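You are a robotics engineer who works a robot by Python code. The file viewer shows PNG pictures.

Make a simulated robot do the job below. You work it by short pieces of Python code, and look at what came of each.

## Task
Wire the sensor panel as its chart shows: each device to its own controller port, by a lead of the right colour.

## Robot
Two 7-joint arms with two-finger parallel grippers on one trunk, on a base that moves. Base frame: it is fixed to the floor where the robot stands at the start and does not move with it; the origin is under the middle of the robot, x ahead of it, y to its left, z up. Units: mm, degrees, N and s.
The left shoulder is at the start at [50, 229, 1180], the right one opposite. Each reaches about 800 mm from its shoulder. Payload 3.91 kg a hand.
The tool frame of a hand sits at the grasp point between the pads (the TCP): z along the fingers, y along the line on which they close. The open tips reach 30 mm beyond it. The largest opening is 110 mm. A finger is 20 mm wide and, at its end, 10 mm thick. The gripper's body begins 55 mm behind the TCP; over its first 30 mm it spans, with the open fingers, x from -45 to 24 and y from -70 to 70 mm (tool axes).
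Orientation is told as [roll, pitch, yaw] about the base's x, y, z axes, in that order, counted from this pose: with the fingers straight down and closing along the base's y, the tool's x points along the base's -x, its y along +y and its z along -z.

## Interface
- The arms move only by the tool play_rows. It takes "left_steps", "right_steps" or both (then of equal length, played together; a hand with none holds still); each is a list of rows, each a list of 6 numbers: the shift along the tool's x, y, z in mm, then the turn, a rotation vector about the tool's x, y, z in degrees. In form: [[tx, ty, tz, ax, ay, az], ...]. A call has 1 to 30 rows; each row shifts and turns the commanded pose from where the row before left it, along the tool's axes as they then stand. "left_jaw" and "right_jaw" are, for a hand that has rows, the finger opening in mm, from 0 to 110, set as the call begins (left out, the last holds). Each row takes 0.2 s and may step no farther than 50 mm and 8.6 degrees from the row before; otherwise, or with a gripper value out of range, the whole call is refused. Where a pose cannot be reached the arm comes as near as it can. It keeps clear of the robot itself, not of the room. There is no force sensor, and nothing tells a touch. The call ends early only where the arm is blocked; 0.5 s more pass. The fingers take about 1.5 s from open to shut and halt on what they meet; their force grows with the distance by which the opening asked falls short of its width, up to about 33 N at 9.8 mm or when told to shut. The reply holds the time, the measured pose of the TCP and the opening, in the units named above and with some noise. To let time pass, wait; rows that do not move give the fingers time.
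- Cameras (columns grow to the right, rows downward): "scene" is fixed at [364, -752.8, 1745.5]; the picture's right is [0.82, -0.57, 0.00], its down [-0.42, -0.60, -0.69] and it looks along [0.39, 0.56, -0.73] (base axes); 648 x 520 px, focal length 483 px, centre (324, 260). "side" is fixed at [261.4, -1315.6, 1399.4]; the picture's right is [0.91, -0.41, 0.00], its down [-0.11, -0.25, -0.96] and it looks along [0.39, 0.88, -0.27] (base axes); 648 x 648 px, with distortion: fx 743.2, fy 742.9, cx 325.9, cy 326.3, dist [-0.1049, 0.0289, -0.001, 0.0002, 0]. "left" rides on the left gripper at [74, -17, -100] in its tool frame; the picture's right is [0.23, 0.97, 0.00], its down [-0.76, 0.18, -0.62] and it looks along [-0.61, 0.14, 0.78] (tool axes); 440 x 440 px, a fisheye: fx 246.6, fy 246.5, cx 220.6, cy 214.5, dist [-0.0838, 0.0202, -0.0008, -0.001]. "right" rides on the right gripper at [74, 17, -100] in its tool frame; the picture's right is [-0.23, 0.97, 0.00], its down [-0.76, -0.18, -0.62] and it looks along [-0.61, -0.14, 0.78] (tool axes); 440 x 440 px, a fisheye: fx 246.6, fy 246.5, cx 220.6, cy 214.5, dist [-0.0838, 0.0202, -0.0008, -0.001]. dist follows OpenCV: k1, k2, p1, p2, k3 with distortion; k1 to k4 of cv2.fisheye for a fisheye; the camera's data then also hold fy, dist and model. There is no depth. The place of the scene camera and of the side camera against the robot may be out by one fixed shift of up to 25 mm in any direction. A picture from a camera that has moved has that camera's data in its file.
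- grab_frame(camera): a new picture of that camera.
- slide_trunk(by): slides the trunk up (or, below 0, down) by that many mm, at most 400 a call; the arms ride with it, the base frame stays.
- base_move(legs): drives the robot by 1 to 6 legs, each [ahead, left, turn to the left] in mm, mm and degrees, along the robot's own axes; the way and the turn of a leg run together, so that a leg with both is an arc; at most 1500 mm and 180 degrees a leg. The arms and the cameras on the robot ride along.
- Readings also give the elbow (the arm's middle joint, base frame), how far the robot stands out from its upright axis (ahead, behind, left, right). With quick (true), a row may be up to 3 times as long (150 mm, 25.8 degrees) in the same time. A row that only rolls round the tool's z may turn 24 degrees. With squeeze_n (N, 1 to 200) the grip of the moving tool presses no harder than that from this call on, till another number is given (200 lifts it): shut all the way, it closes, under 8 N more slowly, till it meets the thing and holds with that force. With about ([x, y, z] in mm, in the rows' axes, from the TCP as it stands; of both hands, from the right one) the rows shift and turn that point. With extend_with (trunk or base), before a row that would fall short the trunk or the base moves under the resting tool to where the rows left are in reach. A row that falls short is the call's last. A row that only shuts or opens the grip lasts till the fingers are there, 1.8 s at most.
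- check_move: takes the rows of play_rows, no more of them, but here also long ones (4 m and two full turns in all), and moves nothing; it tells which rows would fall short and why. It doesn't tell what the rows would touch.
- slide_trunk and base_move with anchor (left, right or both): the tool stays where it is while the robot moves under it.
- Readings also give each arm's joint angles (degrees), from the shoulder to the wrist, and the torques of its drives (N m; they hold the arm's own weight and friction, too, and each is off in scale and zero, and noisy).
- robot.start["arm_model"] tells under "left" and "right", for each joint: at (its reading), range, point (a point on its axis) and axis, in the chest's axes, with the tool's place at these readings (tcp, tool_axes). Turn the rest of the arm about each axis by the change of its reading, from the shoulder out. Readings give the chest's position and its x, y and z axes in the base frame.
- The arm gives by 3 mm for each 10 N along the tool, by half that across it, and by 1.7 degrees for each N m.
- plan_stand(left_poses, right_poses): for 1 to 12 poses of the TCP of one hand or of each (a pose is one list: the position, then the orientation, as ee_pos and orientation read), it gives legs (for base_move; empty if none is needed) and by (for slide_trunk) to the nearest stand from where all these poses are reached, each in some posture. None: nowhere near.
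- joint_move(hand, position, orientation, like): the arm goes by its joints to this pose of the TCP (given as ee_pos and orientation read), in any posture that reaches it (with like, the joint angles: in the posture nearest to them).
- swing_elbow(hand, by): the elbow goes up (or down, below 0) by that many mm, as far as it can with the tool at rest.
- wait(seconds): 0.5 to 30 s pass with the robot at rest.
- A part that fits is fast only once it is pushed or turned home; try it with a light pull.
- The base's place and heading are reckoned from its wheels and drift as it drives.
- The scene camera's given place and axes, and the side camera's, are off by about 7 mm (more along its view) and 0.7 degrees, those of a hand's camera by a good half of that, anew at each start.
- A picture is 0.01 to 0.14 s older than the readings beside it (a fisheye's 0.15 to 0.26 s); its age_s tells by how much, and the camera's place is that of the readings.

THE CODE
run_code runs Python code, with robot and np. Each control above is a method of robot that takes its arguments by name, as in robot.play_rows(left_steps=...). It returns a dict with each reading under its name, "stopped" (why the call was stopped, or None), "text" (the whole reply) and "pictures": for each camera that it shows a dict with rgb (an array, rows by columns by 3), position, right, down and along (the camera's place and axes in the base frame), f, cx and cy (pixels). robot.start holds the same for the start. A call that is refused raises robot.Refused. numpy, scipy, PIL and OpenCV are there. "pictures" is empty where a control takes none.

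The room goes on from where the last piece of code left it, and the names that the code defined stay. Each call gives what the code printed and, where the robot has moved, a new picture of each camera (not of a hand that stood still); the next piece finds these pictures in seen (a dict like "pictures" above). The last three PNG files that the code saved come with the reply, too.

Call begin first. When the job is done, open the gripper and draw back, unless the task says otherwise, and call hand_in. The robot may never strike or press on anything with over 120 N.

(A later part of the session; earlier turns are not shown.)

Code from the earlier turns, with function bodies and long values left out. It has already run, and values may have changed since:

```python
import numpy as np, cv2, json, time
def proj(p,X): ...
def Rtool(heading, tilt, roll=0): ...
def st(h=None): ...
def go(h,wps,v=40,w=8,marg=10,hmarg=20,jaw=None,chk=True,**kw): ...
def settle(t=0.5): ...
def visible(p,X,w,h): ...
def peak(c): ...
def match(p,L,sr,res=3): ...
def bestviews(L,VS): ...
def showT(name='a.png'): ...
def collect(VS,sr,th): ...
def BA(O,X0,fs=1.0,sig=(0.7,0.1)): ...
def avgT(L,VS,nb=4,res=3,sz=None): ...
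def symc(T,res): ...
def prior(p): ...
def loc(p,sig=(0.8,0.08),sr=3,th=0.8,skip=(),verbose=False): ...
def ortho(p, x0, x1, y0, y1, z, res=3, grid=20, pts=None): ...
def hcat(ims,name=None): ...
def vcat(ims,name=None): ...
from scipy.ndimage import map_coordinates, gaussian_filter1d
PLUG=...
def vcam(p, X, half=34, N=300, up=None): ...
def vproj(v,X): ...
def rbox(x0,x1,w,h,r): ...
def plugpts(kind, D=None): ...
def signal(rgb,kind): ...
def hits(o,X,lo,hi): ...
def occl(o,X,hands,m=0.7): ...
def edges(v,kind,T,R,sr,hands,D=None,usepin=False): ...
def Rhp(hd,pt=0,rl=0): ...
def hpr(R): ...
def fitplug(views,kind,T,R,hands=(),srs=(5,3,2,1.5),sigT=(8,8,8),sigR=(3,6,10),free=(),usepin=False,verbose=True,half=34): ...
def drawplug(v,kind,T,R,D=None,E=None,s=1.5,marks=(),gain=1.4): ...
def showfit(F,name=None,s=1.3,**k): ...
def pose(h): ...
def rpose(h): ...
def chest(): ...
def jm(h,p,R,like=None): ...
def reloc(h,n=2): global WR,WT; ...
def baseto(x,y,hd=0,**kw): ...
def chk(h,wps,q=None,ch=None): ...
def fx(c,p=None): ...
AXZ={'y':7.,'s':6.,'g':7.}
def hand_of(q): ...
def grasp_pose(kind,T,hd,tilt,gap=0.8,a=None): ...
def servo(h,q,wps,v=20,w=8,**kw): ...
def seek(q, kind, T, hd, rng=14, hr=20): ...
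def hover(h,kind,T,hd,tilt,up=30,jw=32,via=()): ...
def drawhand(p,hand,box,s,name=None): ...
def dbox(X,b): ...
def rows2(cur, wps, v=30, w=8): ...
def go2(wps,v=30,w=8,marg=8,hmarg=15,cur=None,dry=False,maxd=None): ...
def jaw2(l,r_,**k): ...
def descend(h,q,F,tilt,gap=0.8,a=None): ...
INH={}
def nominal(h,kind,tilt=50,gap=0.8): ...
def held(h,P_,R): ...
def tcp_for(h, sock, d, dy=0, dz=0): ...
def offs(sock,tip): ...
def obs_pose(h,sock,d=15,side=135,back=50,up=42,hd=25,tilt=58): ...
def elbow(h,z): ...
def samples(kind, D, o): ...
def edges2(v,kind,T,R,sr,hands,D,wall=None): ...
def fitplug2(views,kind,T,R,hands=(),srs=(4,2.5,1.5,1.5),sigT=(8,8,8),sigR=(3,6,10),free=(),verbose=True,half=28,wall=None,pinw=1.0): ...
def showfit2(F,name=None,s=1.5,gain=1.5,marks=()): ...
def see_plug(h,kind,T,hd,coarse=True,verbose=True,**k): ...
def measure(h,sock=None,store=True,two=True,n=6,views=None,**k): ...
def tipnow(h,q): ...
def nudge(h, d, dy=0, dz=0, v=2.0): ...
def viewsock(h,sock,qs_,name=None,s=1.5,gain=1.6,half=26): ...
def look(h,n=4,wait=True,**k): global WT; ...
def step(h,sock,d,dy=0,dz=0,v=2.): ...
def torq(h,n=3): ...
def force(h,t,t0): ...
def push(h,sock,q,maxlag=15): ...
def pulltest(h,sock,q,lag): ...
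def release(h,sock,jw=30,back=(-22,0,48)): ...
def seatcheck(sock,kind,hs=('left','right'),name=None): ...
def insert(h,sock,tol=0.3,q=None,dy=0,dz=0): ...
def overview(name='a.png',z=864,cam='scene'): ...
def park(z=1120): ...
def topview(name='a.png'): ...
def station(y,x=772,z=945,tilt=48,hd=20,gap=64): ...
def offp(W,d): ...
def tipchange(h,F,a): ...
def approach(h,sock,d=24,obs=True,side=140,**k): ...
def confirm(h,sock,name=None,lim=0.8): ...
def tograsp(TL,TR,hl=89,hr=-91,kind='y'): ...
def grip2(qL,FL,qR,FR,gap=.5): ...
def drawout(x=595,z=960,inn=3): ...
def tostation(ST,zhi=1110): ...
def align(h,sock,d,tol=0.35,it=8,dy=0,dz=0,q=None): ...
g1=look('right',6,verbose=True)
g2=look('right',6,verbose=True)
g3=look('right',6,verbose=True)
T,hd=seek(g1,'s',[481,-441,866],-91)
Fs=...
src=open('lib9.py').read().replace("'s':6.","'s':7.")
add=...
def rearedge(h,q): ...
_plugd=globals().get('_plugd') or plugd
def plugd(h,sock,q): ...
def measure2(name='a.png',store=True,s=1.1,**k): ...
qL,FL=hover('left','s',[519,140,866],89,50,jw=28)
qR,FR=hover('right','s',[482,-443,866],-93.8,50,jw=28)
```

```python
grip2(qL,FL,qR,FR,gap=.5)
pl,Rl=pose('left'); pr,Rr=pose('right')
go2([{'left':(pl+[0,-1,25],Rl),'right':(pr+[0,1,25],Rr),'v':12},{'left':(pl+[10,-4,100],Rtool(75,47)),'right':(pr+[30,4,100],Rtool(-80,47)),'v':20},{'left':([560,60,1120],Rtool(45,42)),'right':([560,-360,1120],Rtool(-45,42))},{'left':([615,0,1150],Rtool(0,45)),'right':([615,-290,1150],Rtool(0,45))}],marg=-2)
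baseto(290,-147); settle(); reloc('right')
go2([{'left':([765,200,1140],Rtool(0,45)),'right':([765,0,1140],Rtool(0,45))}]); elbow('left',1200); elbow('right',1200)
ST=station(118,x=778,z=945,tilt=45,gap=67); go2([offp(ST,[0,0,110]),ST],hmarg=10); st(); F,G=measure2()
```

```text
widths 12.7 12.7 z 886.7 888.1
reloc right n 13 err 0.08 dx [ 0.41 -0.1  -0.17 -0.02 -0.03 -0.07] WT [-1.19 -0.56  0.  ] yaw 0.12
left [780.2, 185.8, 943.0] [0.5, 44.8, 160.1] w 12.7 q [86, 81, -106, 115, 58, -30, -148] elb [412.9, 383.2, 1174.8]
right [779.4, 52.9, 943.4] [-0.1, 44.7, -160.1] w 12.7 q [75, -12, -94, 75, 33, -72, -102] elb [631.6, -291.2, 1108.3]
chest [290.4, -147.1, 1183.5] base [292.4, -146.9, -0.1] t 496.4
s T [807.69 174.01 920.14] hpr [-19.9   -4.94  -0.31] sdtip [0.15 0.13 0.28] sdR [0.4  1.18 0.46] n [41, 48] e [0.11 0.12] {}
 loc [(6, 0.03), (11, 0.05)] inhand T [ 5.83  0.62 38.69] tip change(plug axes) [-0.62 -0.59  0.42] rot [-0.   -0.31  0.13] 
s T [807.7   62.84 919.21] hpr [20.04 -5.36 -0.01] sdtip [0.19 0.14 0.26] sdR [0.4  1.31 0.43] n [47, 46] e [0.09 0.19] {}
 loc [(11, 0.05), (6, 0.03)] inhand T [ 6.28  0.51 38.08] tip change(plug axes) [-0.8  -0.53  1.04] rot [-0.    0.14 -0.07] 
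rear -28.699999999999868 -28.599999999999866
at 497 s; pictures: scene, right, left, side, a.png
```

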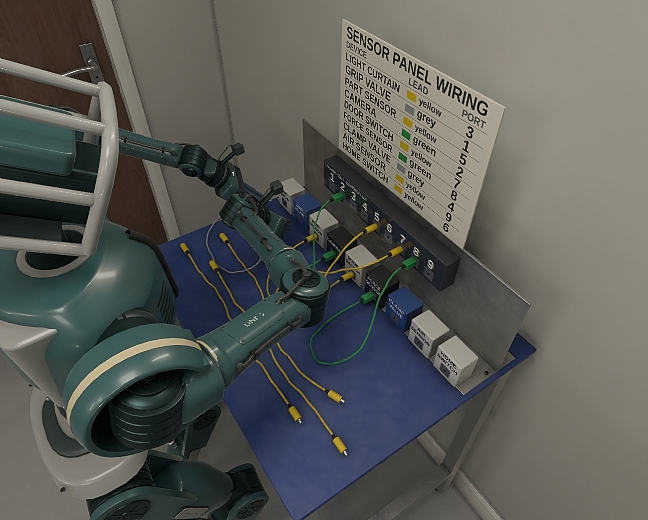

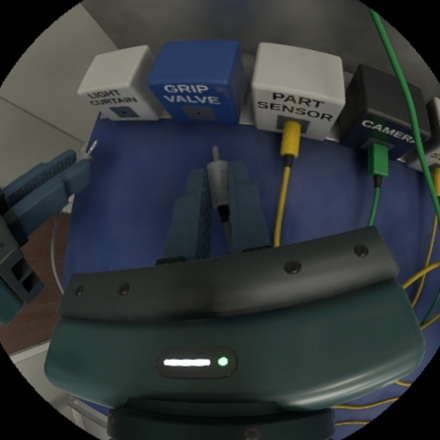

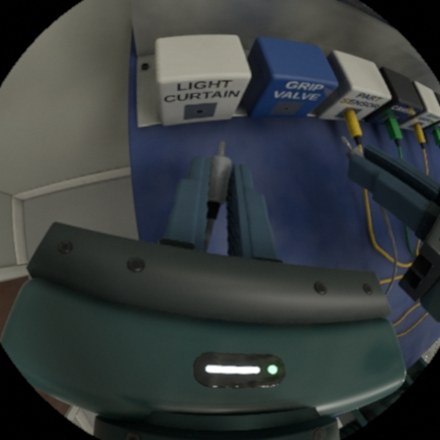

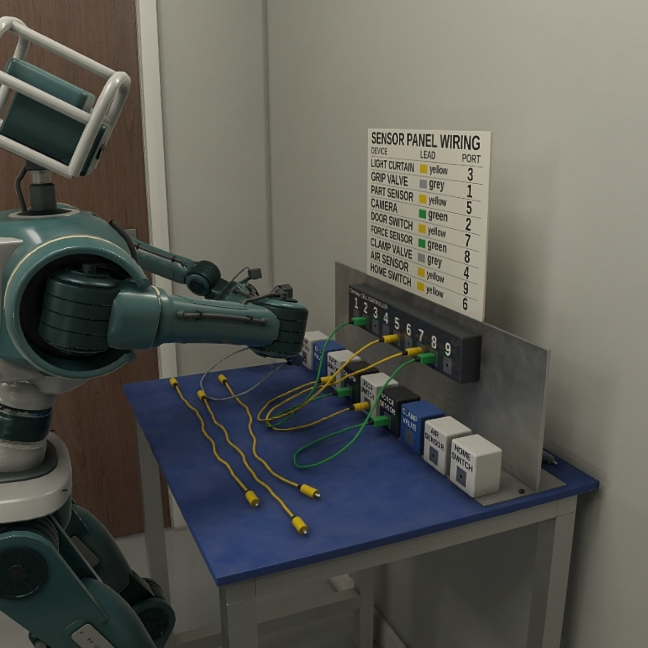

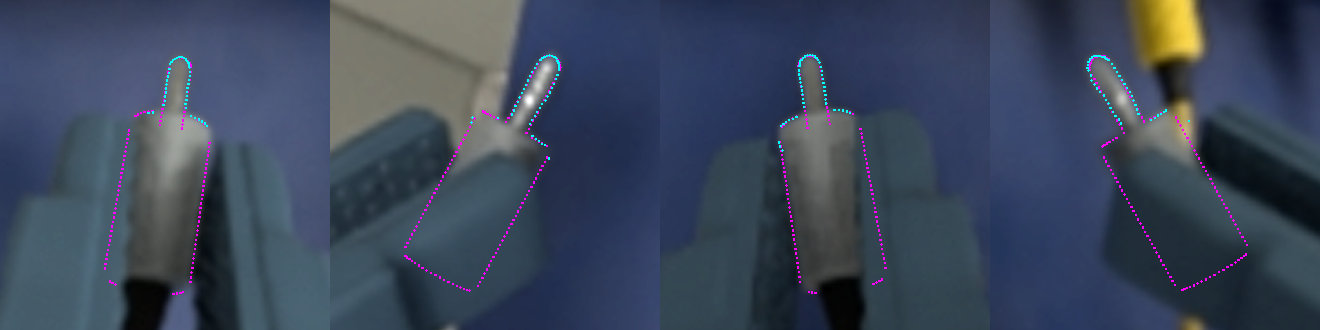

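```python
go2([offp(ST,[0,0,120]),{'left':([765,130,1150],Rtool(0,47)),'right':([765,-60,1150],Rtool(0,47))},{'left':([770,-215,1150],Rtool(0,50)),'right':([770,-440,1150],Rtool(0,50))}],hmarg=10)
elbow('right',1200)
P_,R=tcp_for('right','D7',16)
go2([{'left':([780,-215,1110],Rtool(0,50)),'right':([P_[0]-5,-435,P_[2]+15],R)},{'left':([785,-140,1100],Rtool(0,50)),'right':(P_+[0,0,5],R),'v':15}],hmarg=10); st()
q=look('right',verbose=True); print(plugd('right','D7',q))
```

```text
left [783.8, -141.4, 1100.3] [0.1, 50.1, 180.0] w 12.7 q [107, 18, -99, 112, 54, -86, -82] elb [630.7, 158.1, 1265.7]
right [795.8, -304.8, 915.2] [-0.4, 50.4, 178.9] w 12.7 q [65, 45, -90, 118, 16, -74, -94] elb [549.0, -581.6, 1081.7]
chest [290.4, -147.5, 1177.9] base [292.4, -146.9, -0.1] t 507.5
right n 12 err 0.05 dx [ 0.95  0.99  0.57  0.02 -0.02  0.01] tcp [ 794.71 -302.82  914.44]
(np.float64(27.864033036507816), np.float64(0.20000000000000284))
at 508 s; pictures: scene, right, left, side
```

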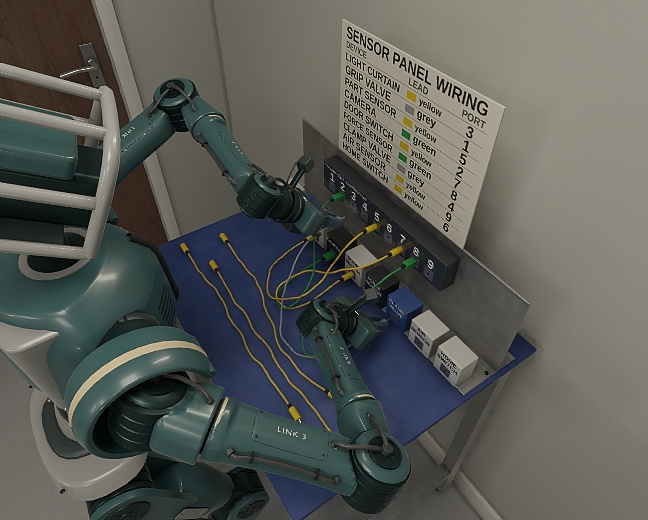

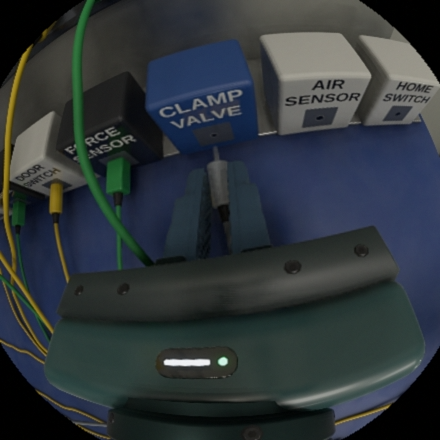

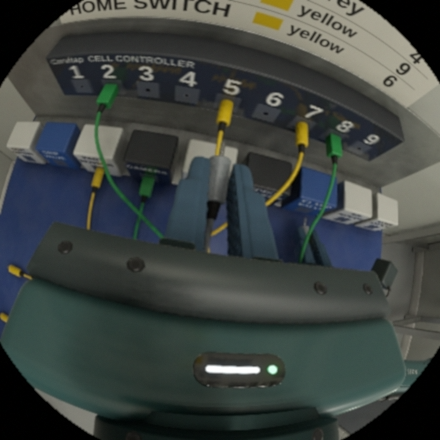

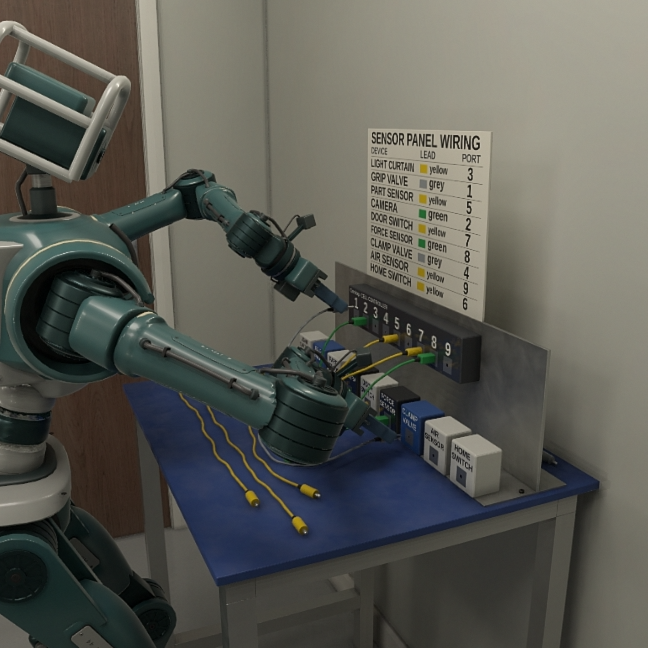

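```python
ok=insert('right','D7',q=q,tol=.3); print(ok)
if ok: im1=seatcheck('D7','s',hs=('right',),name='a.png')
```

```text
align D7 (14.2 0.1 8.3) (3.1 1.0 0.1) (3.0 -0.3 -0.1) ang [ 0.17 -0.07 -0.13] n 11
 slip before 0.10
 depth/lag/slip(left,up): 1.0/0.1/0.1(-0.1,-0.4) -1.0/0.0/0.2(0.1,0.5) -2.5/0.5/0.1(-0.1,0.8) -3.7/1.8/0.1(-0.1,0.9) -6.6/1.4/0.1(-0.0,0.9) -7.8/2.7/0.1(-0.0,0.9) -9.0/4.1/0.1(-0.0,0.9) -11.7/3.9/0.1(-0.0,0.9) -13.5/4.6/0.1(-0.0,0.8) -13.5/6.5/0.1(-0.0,0.8) -13.5/8.5/-0.1(0.0,0.7)
D7 home
 pull: depth -13.54 -> -13.45, pushed again -13.51
True
 seat D7 (gap,left,up) [ 0.18  0.03 -0.14] n [83]
at 528 s; pictures: scene, right, side, a.png
```

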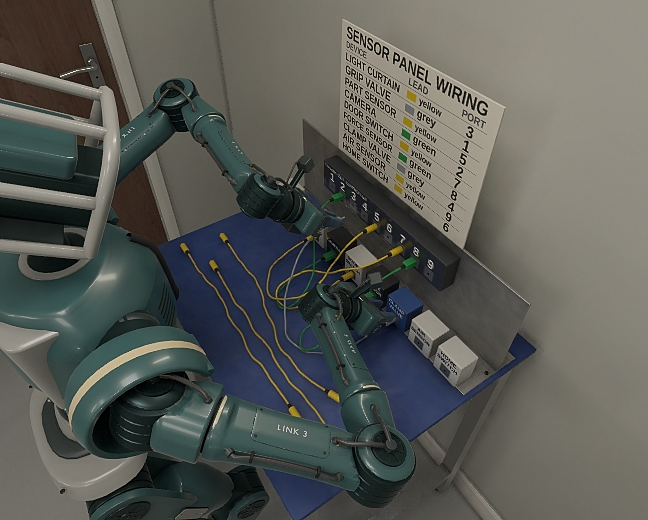

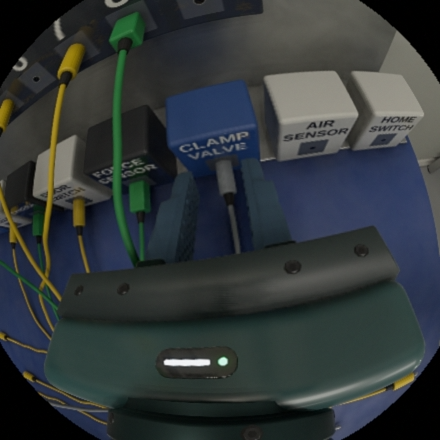

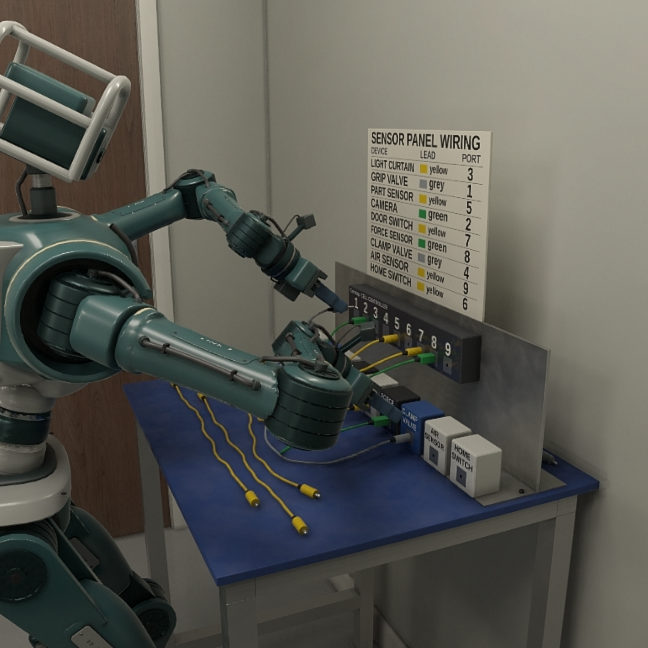

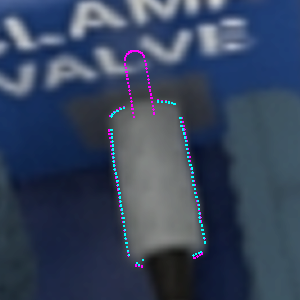

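```python
p,R=pose('right')
go2([{'right':(p+[-5,-110,0],R),'v':20},{'right':([790,-420,1090],Rtool(0,52))}],marg=3)
W=approach('left','P4',d=16,up=65,side=145)
go2([{'left':(W['left'][0]+[-10,0,45],W['left'][1]),'right':(W['right'][0]+[-30,-30,30],W['right'][1])},W],hmarg=10)
ok=insert('left','P4',dz=0.2); print(ok)
if ok: seatcheck('P4','s',name='a.png')
```

```text
align P4 (17.2 0.3 -0.6) (2.9 0.7 0.5) (3.0 0.5 0.5) (2.1 -0.1 0.4) ang [0.04 0.07 0.05] n 14
 slip before 0.20
 depth/lag/slip(left,up): 0.7/0.6/0.1(0.1,0.2) -1.4/0.4/0.1(-0.2,0.1) -2.9/1.0/0.2(0.2,0.1) -4.6/1.8/0.1(0.2,0.1) -7.2/1.6/0.2(0.2,0.1) -8.3/3.1/0.2(0.2,0.1) -9.4/4.5/0.1(0.2,0.0) -12.3/4.1/0.0(0.2,0.0) -14.0/4.4/0.0(0.2,0.0) -14.0/6.4/-0.1(0.2,-0.0) -14.0/8.3/0.0(0.2,-0.0)
P4 home
 pull: depth -14.03 -> -14.01, pushed again -13.98
True
 seat P4 (gap,left,up) [0.94 0.07 0.16] n [45, 56]
at 554 s; pictures: scene, right, left, side, a.png
```

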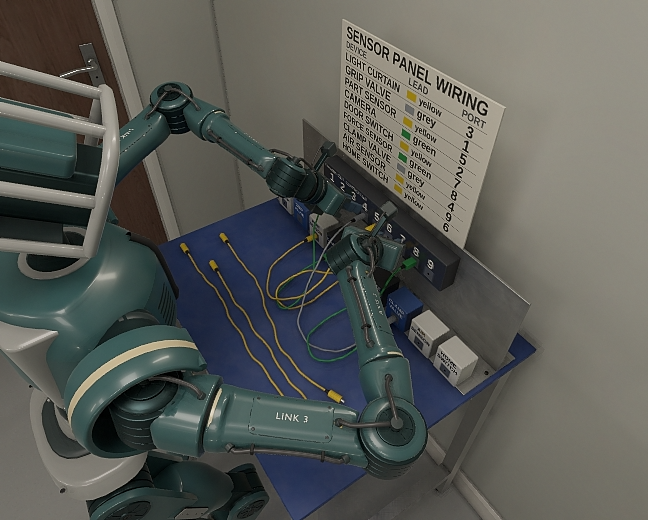

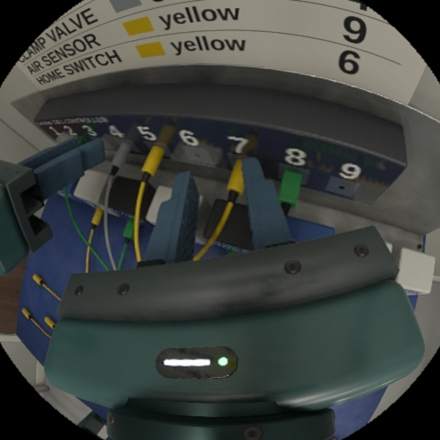

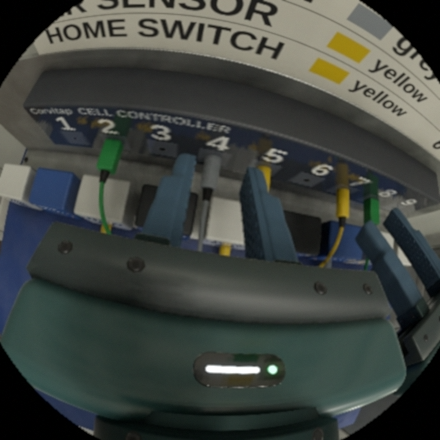

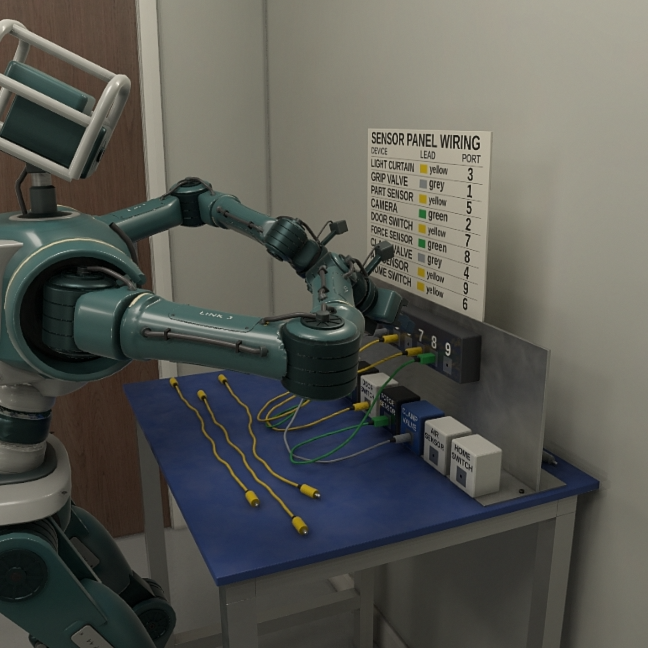

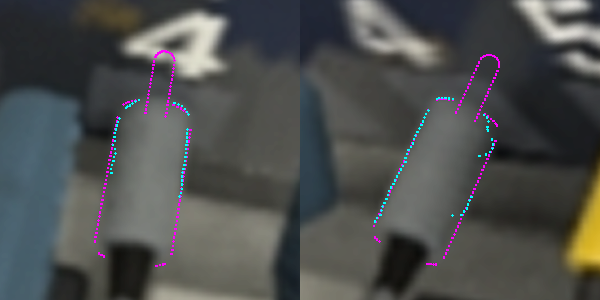

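```python
go2([{'left':([800,-80,1130],Rtool(0,50)),'right':([800,-280,1130],Rtool(0,50))}],hmarg=5,marg=3)
tograsp([667,183,866],[648,-386,866],hr=-70)
qL,FL=hover('left','y',[667,183,866],89,50,jw=28)
qR,FR=hover('right','y',[648,-386,866],-68,50,jw=28)
st(); hcat([showfit2(FL,s=1),showfit2(FR,s=1)],'a.png')
```

```text
left sees y [667.74 178.09 866.7 ] hd 88.5 n [112] e 0.12 loc 5
left sees y [667.95 178.15 866.7 ] hd 88.1 n [110] e 0.11 loc 1
right sees y [ 646.66 -388.21  866.7 ] hd -69.0 n [111] e 0.10 loc 6
right sees y [ 646.76 -388.27  866.69] hd -69.1 n [112] e 0.09 loc 6
left [667.8, 142.3, 906.3] [-0.2, 50.2, -91.9] w 29.4 q [96, 34, -129, 114, 72, -105, -8] elb [611.8, 239.1, 1200.2]
right [635.2, -357.1, 907.1] [-0.2, 49.9, 110.5] w 29.8 q [96, 18, -129, 123, 70, -106, -3] elb [637.1, -460.8, 1199.8]
chest [290.3, -148.2, 1183.6] base [292.4, -146.9, -0.1] t 565.0
at 565 s; pictures: scene, right, left, side, a.png
```

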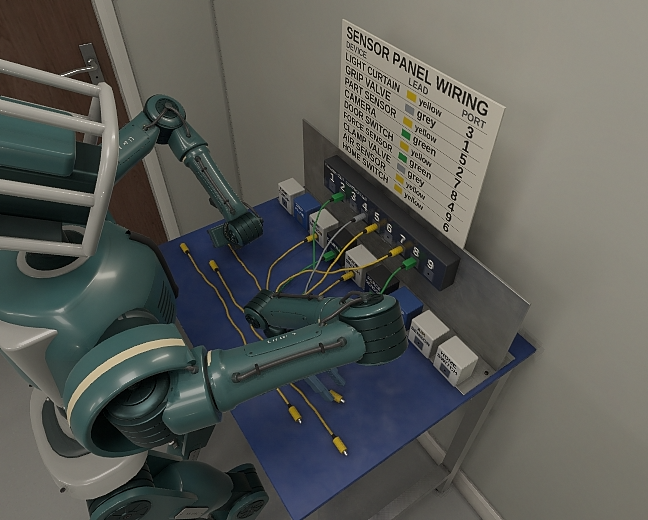

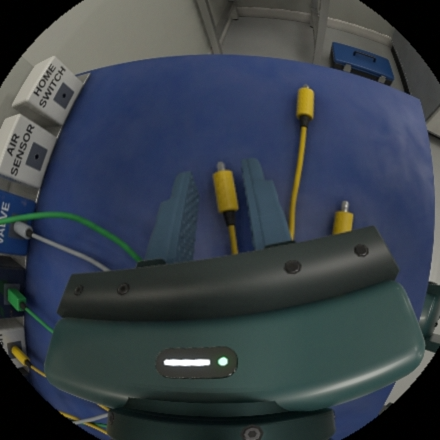

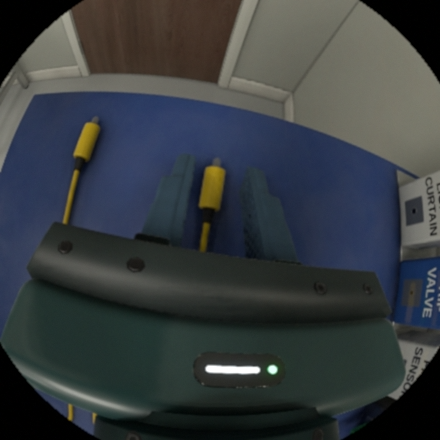

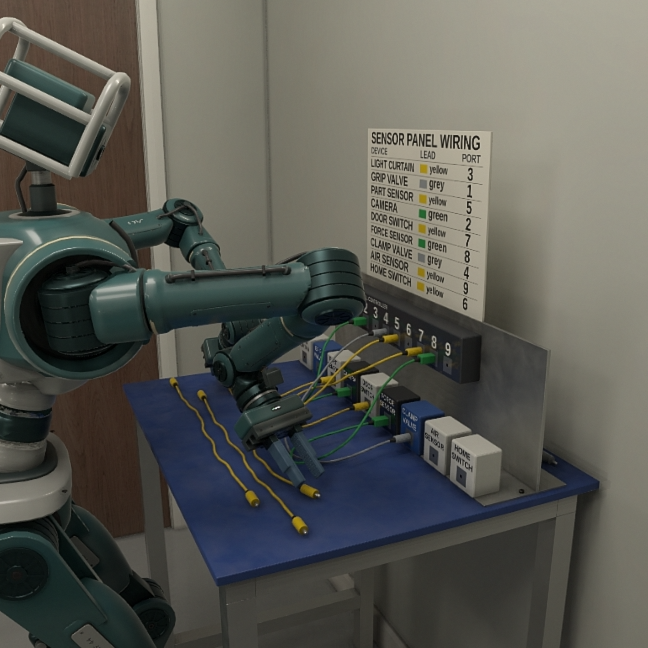

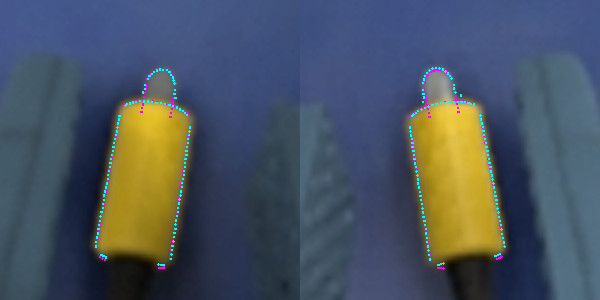

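```python
add=r'''
def liftup(dx=-15):
    pl,Rl=pose('left'); pr,Rr=pose('right')
    go2([{'left':(pl+[0,-1,25],Rl),'right':(pr+[0,1,25],Rr),'v':12},{'left':(pl+[dx,-3,110],Rtool(80,46)),'right':(pr+[dx,3,110],Rtool(-80,46)),'v':20}],marg=-2)
def tostation(ST,zhi=1150):
    ym=(ST['left'][0][1]+ST['right'][0][1])/2; pl=pose('left')[0]; pr=pose('right')[0]; c=(pl[1]+pr[1])/2
    go2([{'left':([700,c+215,1110],Rtool(45,42)),'right':([700,c-215,1110],Rtool(-45,42))},{'left':([765,c+130,zhi],Rtool(0,45)),'right':([765,c-130,zhi],Rtool(0,45))},{'left':([765,ym+95,zhi],Rtool(0,45)),'right':([765,ym-95,zhi],Rtool(0,45))}])
    elbow('left',1200); elbow('right',1200); go2([offp(ST,[0,0,110]),ST],hmarg=10)
'''
open('lib11.py','a').write(add); exec(add)
grip2(qL,FL,qR,FR,gap=.5); liftup(-25)
ST=station(118,x=778,z=945,tilt=45,gap=67); tostation(ST); F,G=measure2()
```

```text
widths 12.5 12.0 z 887.6403702516548 887.3403702516548
y T [808.18 174.27 921.79] hpr [-19.63  -4.98   0.09] sdtip [0.13 0.16 0.29] sdR [0.4  1.27 0.45] n [40, 45] e [0.08 0.1 ] {}
 loc [(6, 0.05), (11, 0.03)] inhand T [ 6.38  0.83 39.46] tip change(plug axes) [ 0.32 -0.8   0.28] rot [ 0.   -0.08  0.14] 
y T [808.03  62.02 921.88] hpr [19.78 -4.84 -0.19] sdtip [0.14 0.15 0.3 ] sdR [0.4  1.35 0.45] n [41, 49] e [0.14 0.21] {}
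 loc [(11, 0.03), (6, 0.05)] inhand T [ 7.    0.65 38.12] tip change(plug axes) [-0.31 -0.64  1.61] rot [-0.   -0.04  0.07] 
rear -28.79999999999987 -28.699999999999868
at 579 s; pictures: scene, right, left, side, a.png
```

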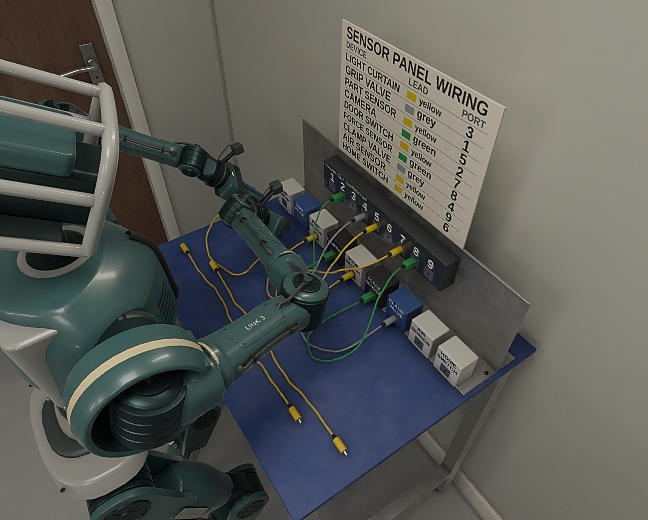

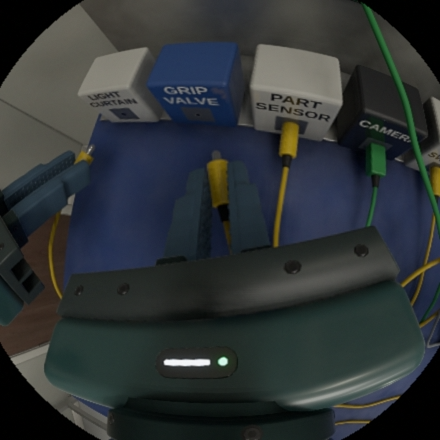

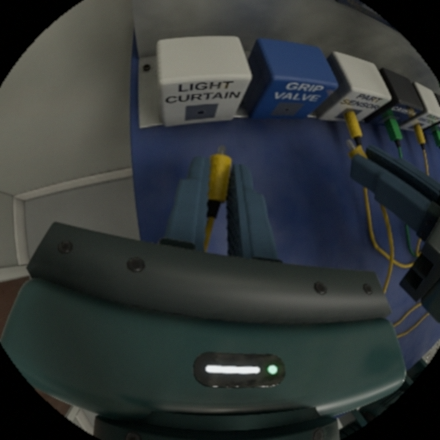

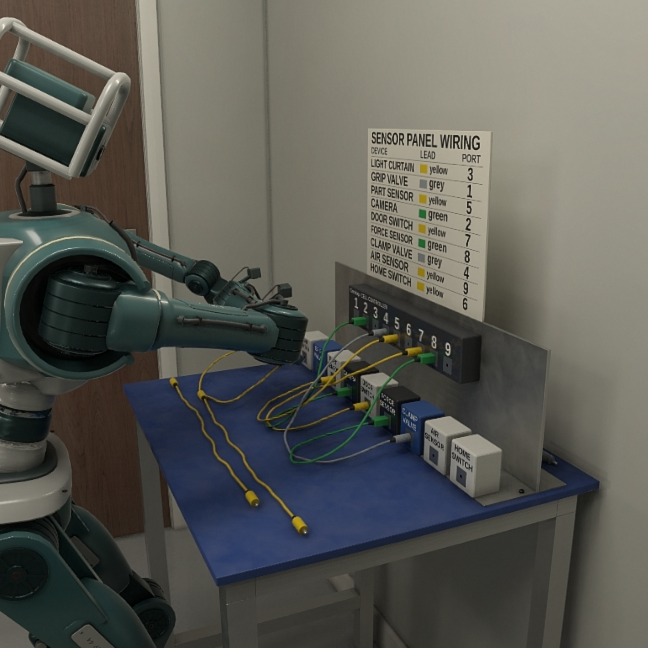

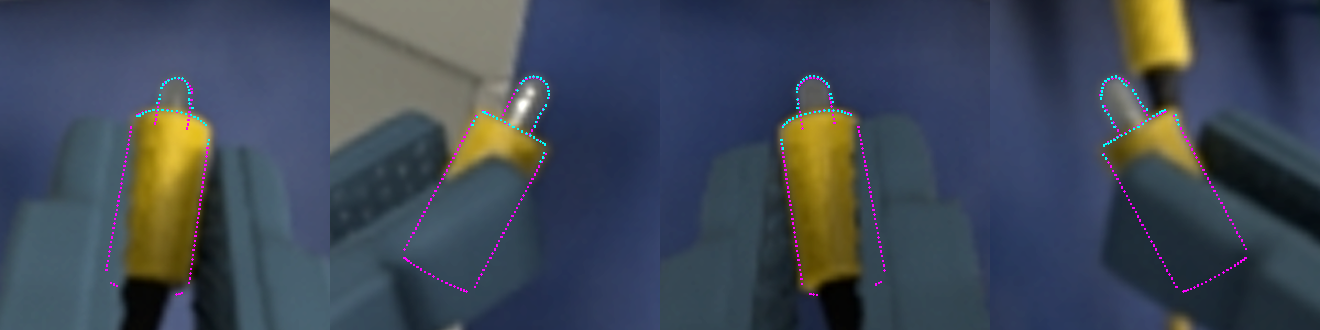

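```python
ST=station(98,x=778,z=945,tilt=45,gap=67); go2([ST],hmarg=10,v=15); F,G=measure2('b.png')
go2([offp(ST,[0,0,120]),{'left':([765,130,1150],Rtool(0,47)),'right':([765,-60,1150],Rtool(0,47))},{'left':([770,-215,1150],Rtool(0,50)),'right':([770,-420,1150],Rtool(0,50))}],hmarg=10)
baseto(295,-190); settle(); reloc('right')
elbow('right',1200)
P_,R=tcp_for('right','D8',20)
go2([{'left':([780,-250,1100],Rtool(0,50)),'right':([P_[0]-5,-430,P_[2]+20],R)},{'left':([785,-235,1095],Rtool(0,50)),'right':(P_+[0,0,3],R),'v':15}],hmarg=10)
ok=insert('right','D8'); print(ok)
if ok:
    im1=seatcheck('D8','y',hs=('right',))
    W=approach('left','P9',d=18,up=60,side=145); p,R=pose('right')
    go2([{'right':(p+[-5,-70,20],R)},{'right':(W['right'][0]+[-40,-20,0],W['right'][1])},{'left':(W['left'][0]+[-10,0,45],W['left'][1])},W],hmarg=10,marg=3)
    ok=insert('left','P9'); print(ok)
    if ok: hcat([im1,seatcheck('P9','y')],'a.png')
```

```text
y T [808.83 153.45 922.1 ] hpr [-19.67  -5.3    0.15] sdtip [0.13 0.16 0.28] sdR [0.4  1.24 0.45] n [39, 50] e [0.1  0.09] {}
 loc [(8, 0.08), (11, 0.05)] inhand T [ 6.48  0.82 39.29] tip change(plug axes) [-0.07  0.    0.18] rot [-0.    0.01 -0.06] 
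y T [806.49  39.66 922.21] hpr [20.26 -4.75  0.22] sdtip [0.15 0.16 0.31] sdR [0.4  1.42 0.45] n [41, 41] e [0.12 0.14] {}
 loc [(11, 0.05), (8, 0.08)] inhand T [ 6.98  0.71 38.2 ] tip change(plug axes) [ 0.05 -0.07 -0.01] rot [-0.   -0.32 -0.05] 
rear -28.79999999999987 -28.699999999999868
reloc right n 5 err 0.03 dx [-0.13  1.28  0.28 -0.06 -0.02 -0.  ] WT [-0.77  0.65  0.  ] yaw 0.12
 align D8 (20.3 -0.7 3.0) (2.1 0.1 0.3) ang [-0.12  0.05  0.1 ] n 10
 slip before -0.04
 depth/lag/slip(left,up): 0.8/0.7/-0.0(0.3,0.2) -0.6/1.2/0.1(0.1,0.8) -1.8/2.1/0.2(0.1,0.8) -3.1/3.2/0.1(0.1,0.8) -4.0/4.9/0.2(0.1,0.8) -5.0/6.4/0.2(0.1,0.8) -8.8/5.0/0.1(0.0,0.8) -8.8/7.0/0.0(0.0,0.8)
D8 home
 pull: depth -8.85 -> -8.71, pushed again -8.83
True
 seat D8 (gap,left,up) [ 0.26  0.2  -0.03] n [91]
 align P9 (17.9 1.7 0.4) (1.9 -0.6 -0.1) (1.9 -0.5 -0.1) (2.7 -0.7 -0.4) (2.7 -0.7 -0.5) (3.0 0.7 -0.4) (2.5 -0.5 0.6) (2.5 -0.5 0.5) ang [-0.52 -0.09 -0.42] n 4
 slip before 0.08
 depth/lag/slip(left,up): 0.8/0.3/0.1(0.0,0.4) -1.0/0.5/0.0(0.2,0.0) -1.9/1.5/0.0(0.2,0.1) -3.5/2.4/-0.0(0.2,0.0) -4.4/4.1/-0.0(0.2,0.0) -5.3/5.7/0.0(0.1,0.1) -9.0/4.4/-0.1(0.1,-0.0) -9.5/6.0/-0.0(0.1,-0.0) -9.4/8.0/0.0(0.1,-0.1)
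P9 home
 pull: depth -9.45 -> -9.40, pushed again -9.42
True
 seat P9 (gap,left,up) [0.25 0.09 0.24] n [91, 91]
at 633 s; pictures: scene, right, left, side, b.png, a.png
```

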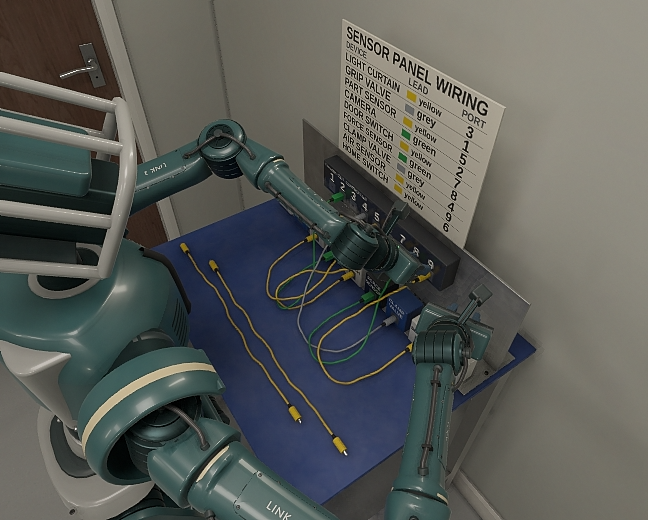

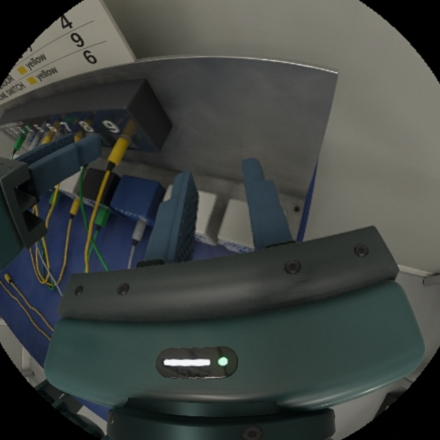

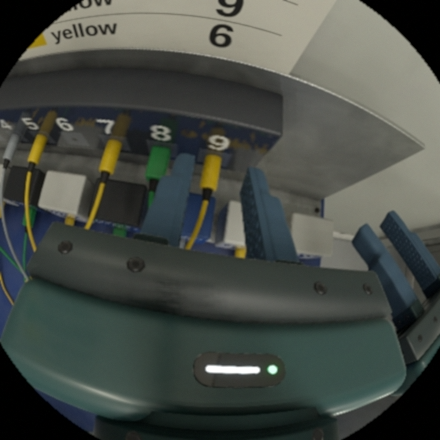

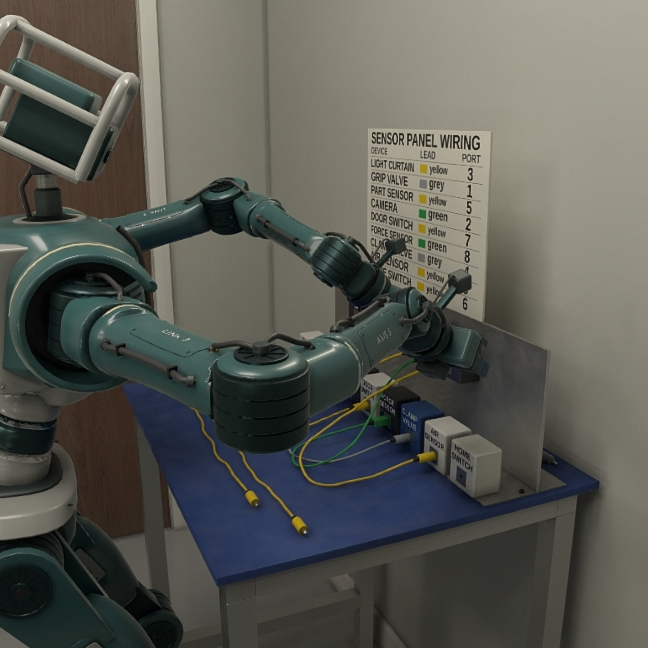

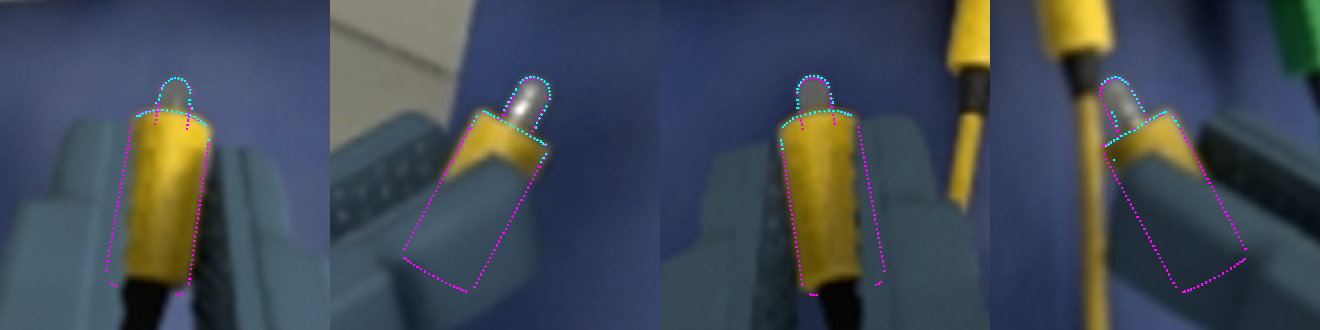

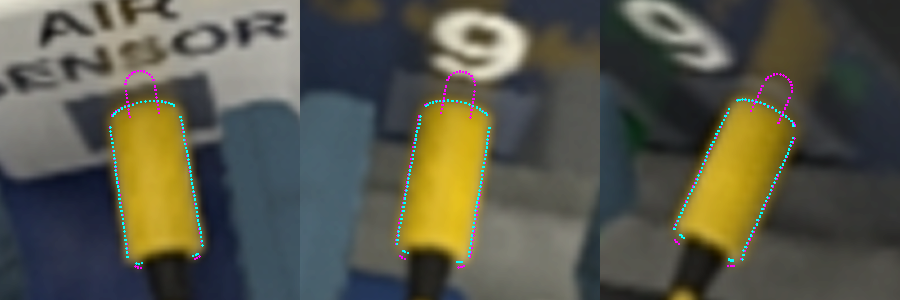

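```python
go2([{'left':([800,-270,1135],Rtool(0,50)),'right':([800,-470,1135],Rtool(0,50))},{'left':([790,-80,1135],Rtool(0,48)),'right':([790,-380,1135],Rtool(0,48))}],hmarg=5,marg=3)
baseto(280,-150); settle(); reloc('right')
tograsp([601,101,866],[591,-475,866])
qL,FL=hover('left','y',[601,101,866],88,50,jw=28)
qR,FR=hover('right','y',[591,-475,866],-91,50,jw=28)
st(); hcat([showfit2(FL,s=1),showfit2(FR,s=1)],'a.png')
```

```text
reloc right n 10 err 0.04 dx [-2.06 -0.52 -0.82  0.01 -0.15 -0.03] WT [-2.07 -0.4   0.  ] yaw 0.09
left sees y [600.45 102.27 866.71] hd 87.0 n [110] e 0.13 loc 3
left sees y [600.08 102.15 866.71] hd 86.8 n [110] e 0.13 loc 1
right sees y [ 589.11 -474.27  866.7 ] hd -90.9 n [112] e 0.11 loc 2
right sees y [ 588.69 -473.97  866.68] hd -90.7 n [111] e 0.05 loc 0
left [601.8, 67.7, 905.4] [0.0, 50.0, -92.6] w 27.8 q [99, 18, -132, 120, 86, -102, 9] elb [631.0, 157.9, 1216.8]
right [590.8, -440.2, 904.3] [0.2, 50.0, 89.4] w 29.8 q [97, 33, -132, 125, 76, -105, 4] elb [597.9, -540.8, 1200.4]
chest [279.6, -151.1, 1182.6] base [280.1, -151.6, -0.6] t 650.1
at 650 s; pictures: scene, right, left, side, a.png
```

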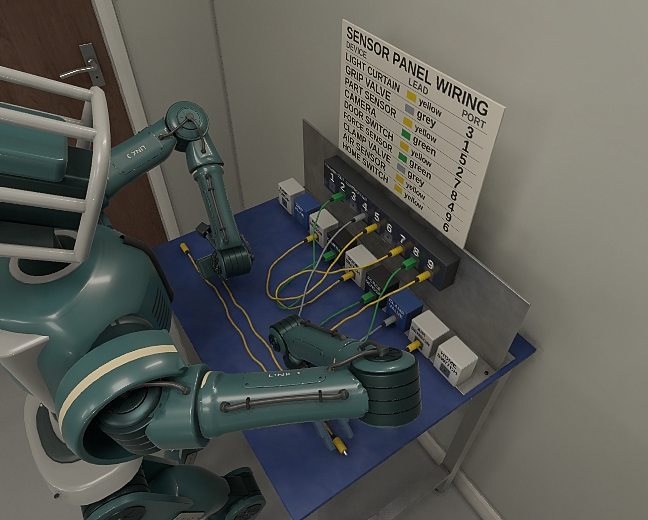

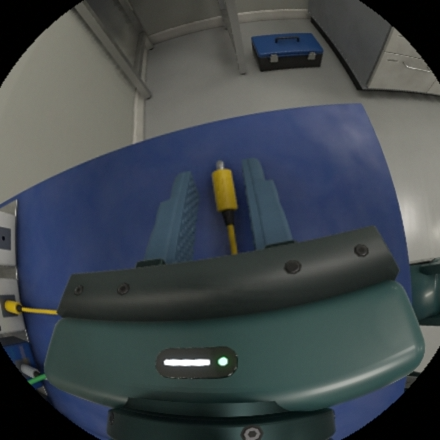

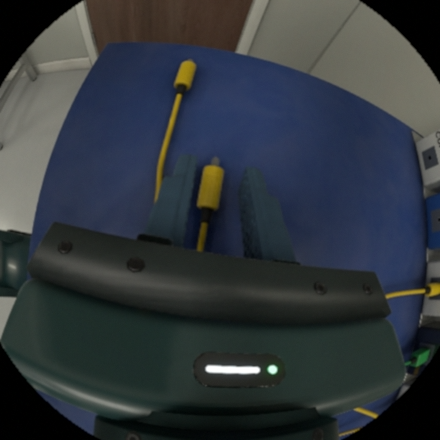

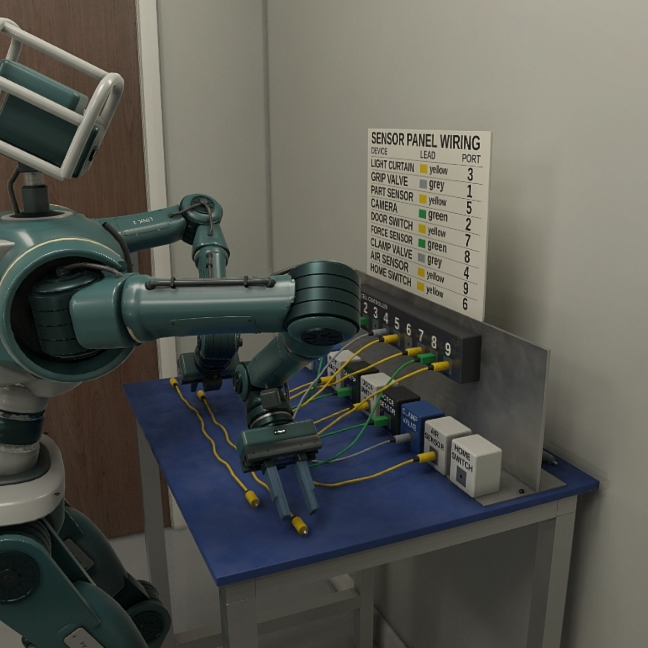

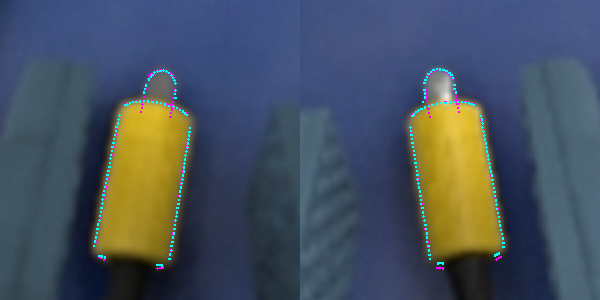

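```python
grip2(qL,FL,qR,FR,gap=.5); liftup(5)
ST=station(108,x=772,z=945,tilt=45,gap=67); tostation(ST); F,G=measure2()
```

```text
widths 12.7 12.7 z 886.7 888.0
y T [803.64 162.44 921.73] hpr [-19.52  -4.39  -0.07] sdtip [0.13 0.16 0.29] sdR [0.4  1.28 0.46] n [41, 50] e [0.13 0.18] {}
 loc [(8, 0.06), (10, 0.04)] inhand T [ 6.52  0.58 39.14] tip change(plug axes) [ 0.17 -0.53  0.69] rot [-0.   -0.65  0.27] 
y T [802.45  51.34 923.  ] hpr [20.4  -3.44 -0.22] sdtip [0.14 0.15 0.29] sdR [0.4  1.34 0.45] n [40, 49] e [0.11 0.13] {}
 loc [(10, 0.04), (8, 0.06)] inhand T [ 5.97  0.6  39.19] tip change(plug axes) [-0.15 -0.59  0.36] rot [-0.   -1.41  0.11] 
rear -28.699999999999868 -28.599999999999866
at 667 s; pictures: scene, right, left, side, a.png
```

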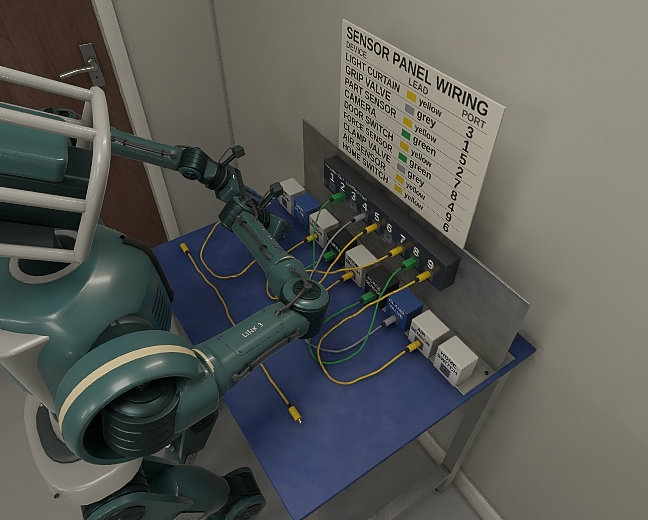

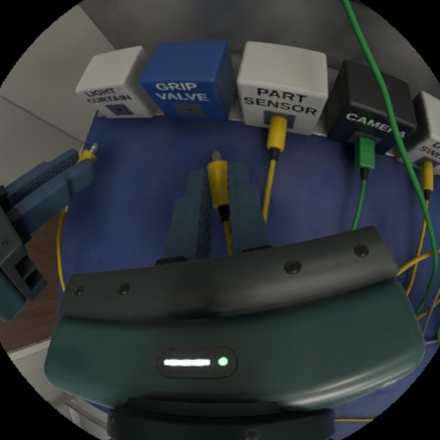

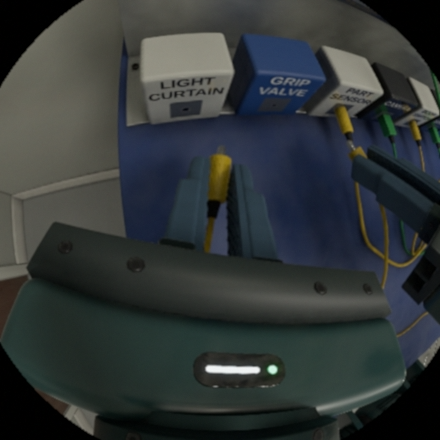

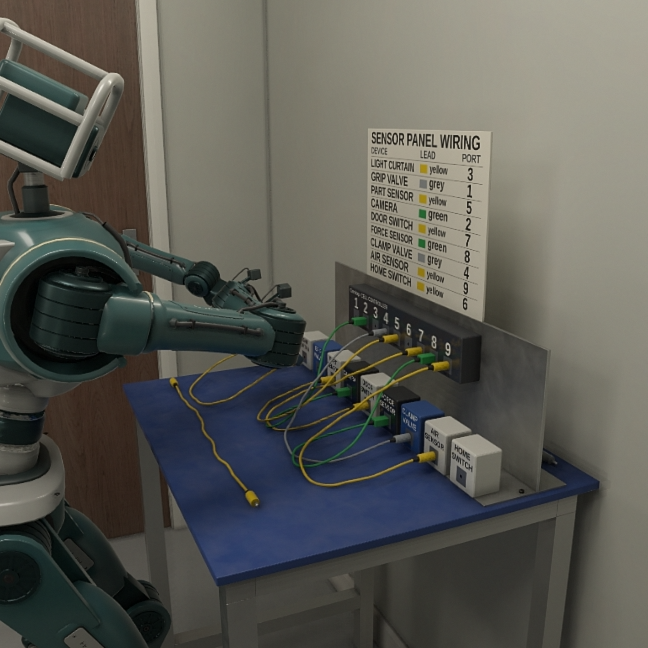

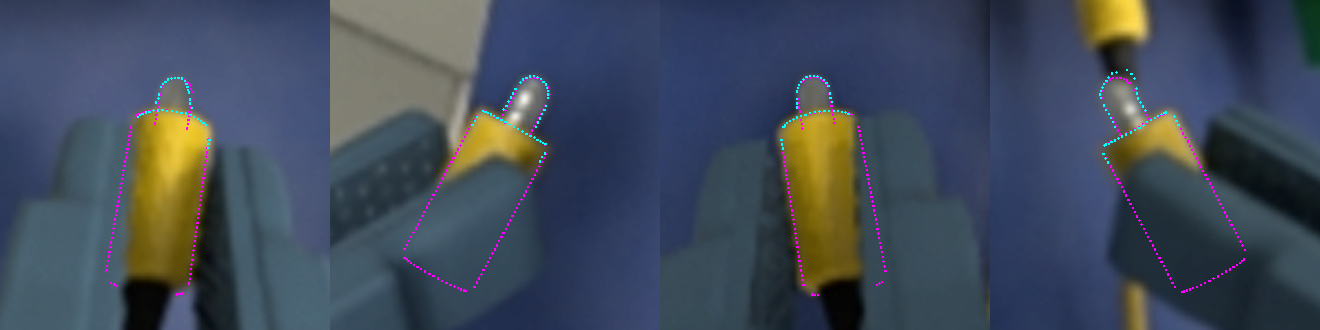

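```python
go2([offp(ST,[0,0,120]),{'left':([765,130,1150],Rtool(0,47)),'right':([765,-60,1150],Rtool(0,47))},{'left':([770,-215,1150],Rtool(0,50)),'right':([770,-450,1150],Rtool(0,50))}],hmarg=10)
elbow('right',1200)
P_,R=tcp_for('right','D9',20)
go2([{'left':([780,-250,1110],Rtool(0,50)),'right':(P_+[-5,0,60],R)},{'right':(P_+[0,0,3],R),'v':15}],hmarg=10)
ok=insert('right','D9',dz=.4); print(ok)
if ok:
    im1=seatcheck('D9','y',hs=('right',))
    W=approach('left','P6',d=18,up=70,side=150); p,R=pose('right')
    go2([{'right':([780,-470,1110],Rtool(0,52))},{'left':(W['left'][0]+[-10,0,55],W['left'][1]),'right':(W['right'][0]+[-40,-50,30],W['right'][1])},W],hmarg=10,marg=3)
    ok=insert('left','P6'); print(ok)
    if ok: hcat([im1,seatcheck('P6','y')],'a.png')
```

```text
align D9 (20.0 1.5 2.2) (2.2 -0.2 0.1) ang [-0.18 -0.05  0.02] n 8
 slip before 0.01
 depth/lag/slip(left,up): 0.8/0.6/-0.0(0.3,0.0) -0.6/1.2/0.0(-0.3,0.1) -1.8/2.0/0.2(-0.1,0.4) -3.0/3.3/0.2(-0.2,0.5) -4.1/4.7/0.2(-0.1,0.5) -4.5/6.7/0.2(-0.2,0.5) -8.8/5.0/0.1(-0.1,0.4) -8.8/7.0/0.1(-0.1,0.5) -8.8/9.0/0.1(-0.1,0.5)
D9 home
 pull: depth -8.76 -> -8.65, pushed again -8.70
True
 seat D9 (gap,left,up) [ 0.28  0.22 -0.03] n [91]
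 align P6 (16.8 0.6 -0.0) (3.4 -0.3 -0.3) ang [ 0.18  0.04 -0.01] n 8
 slip before 0.04
 depth/lag/slip(left,up): 1.3/-0.1/0.1(-0.6,-0.4) -0.8/-0.2/0.0(0.3,0.0) -1.7/0.9/0.0(0.2,0.0) -2.9/2.3/0.0(0.2,0.0) -4.1/3.5/0.1(0.2,0.0) -5.3/4.9/0.0(0.2,0.0) -8.4/4.3/-0.1(0.3,-0.1) -9.6/5.0/0.0(0.3,-0.1) -9.6/7.0/0.0(0.3,-0.1)
P6 home
 pull: depth -9.63 -> -9.64, pushed again -9.63
True
 seat P6 (gap,left,up) [ 0.36 -0.02  0.44] n [91, 91]
at 714 s; pictures: scene, right, left, side, a.png
```

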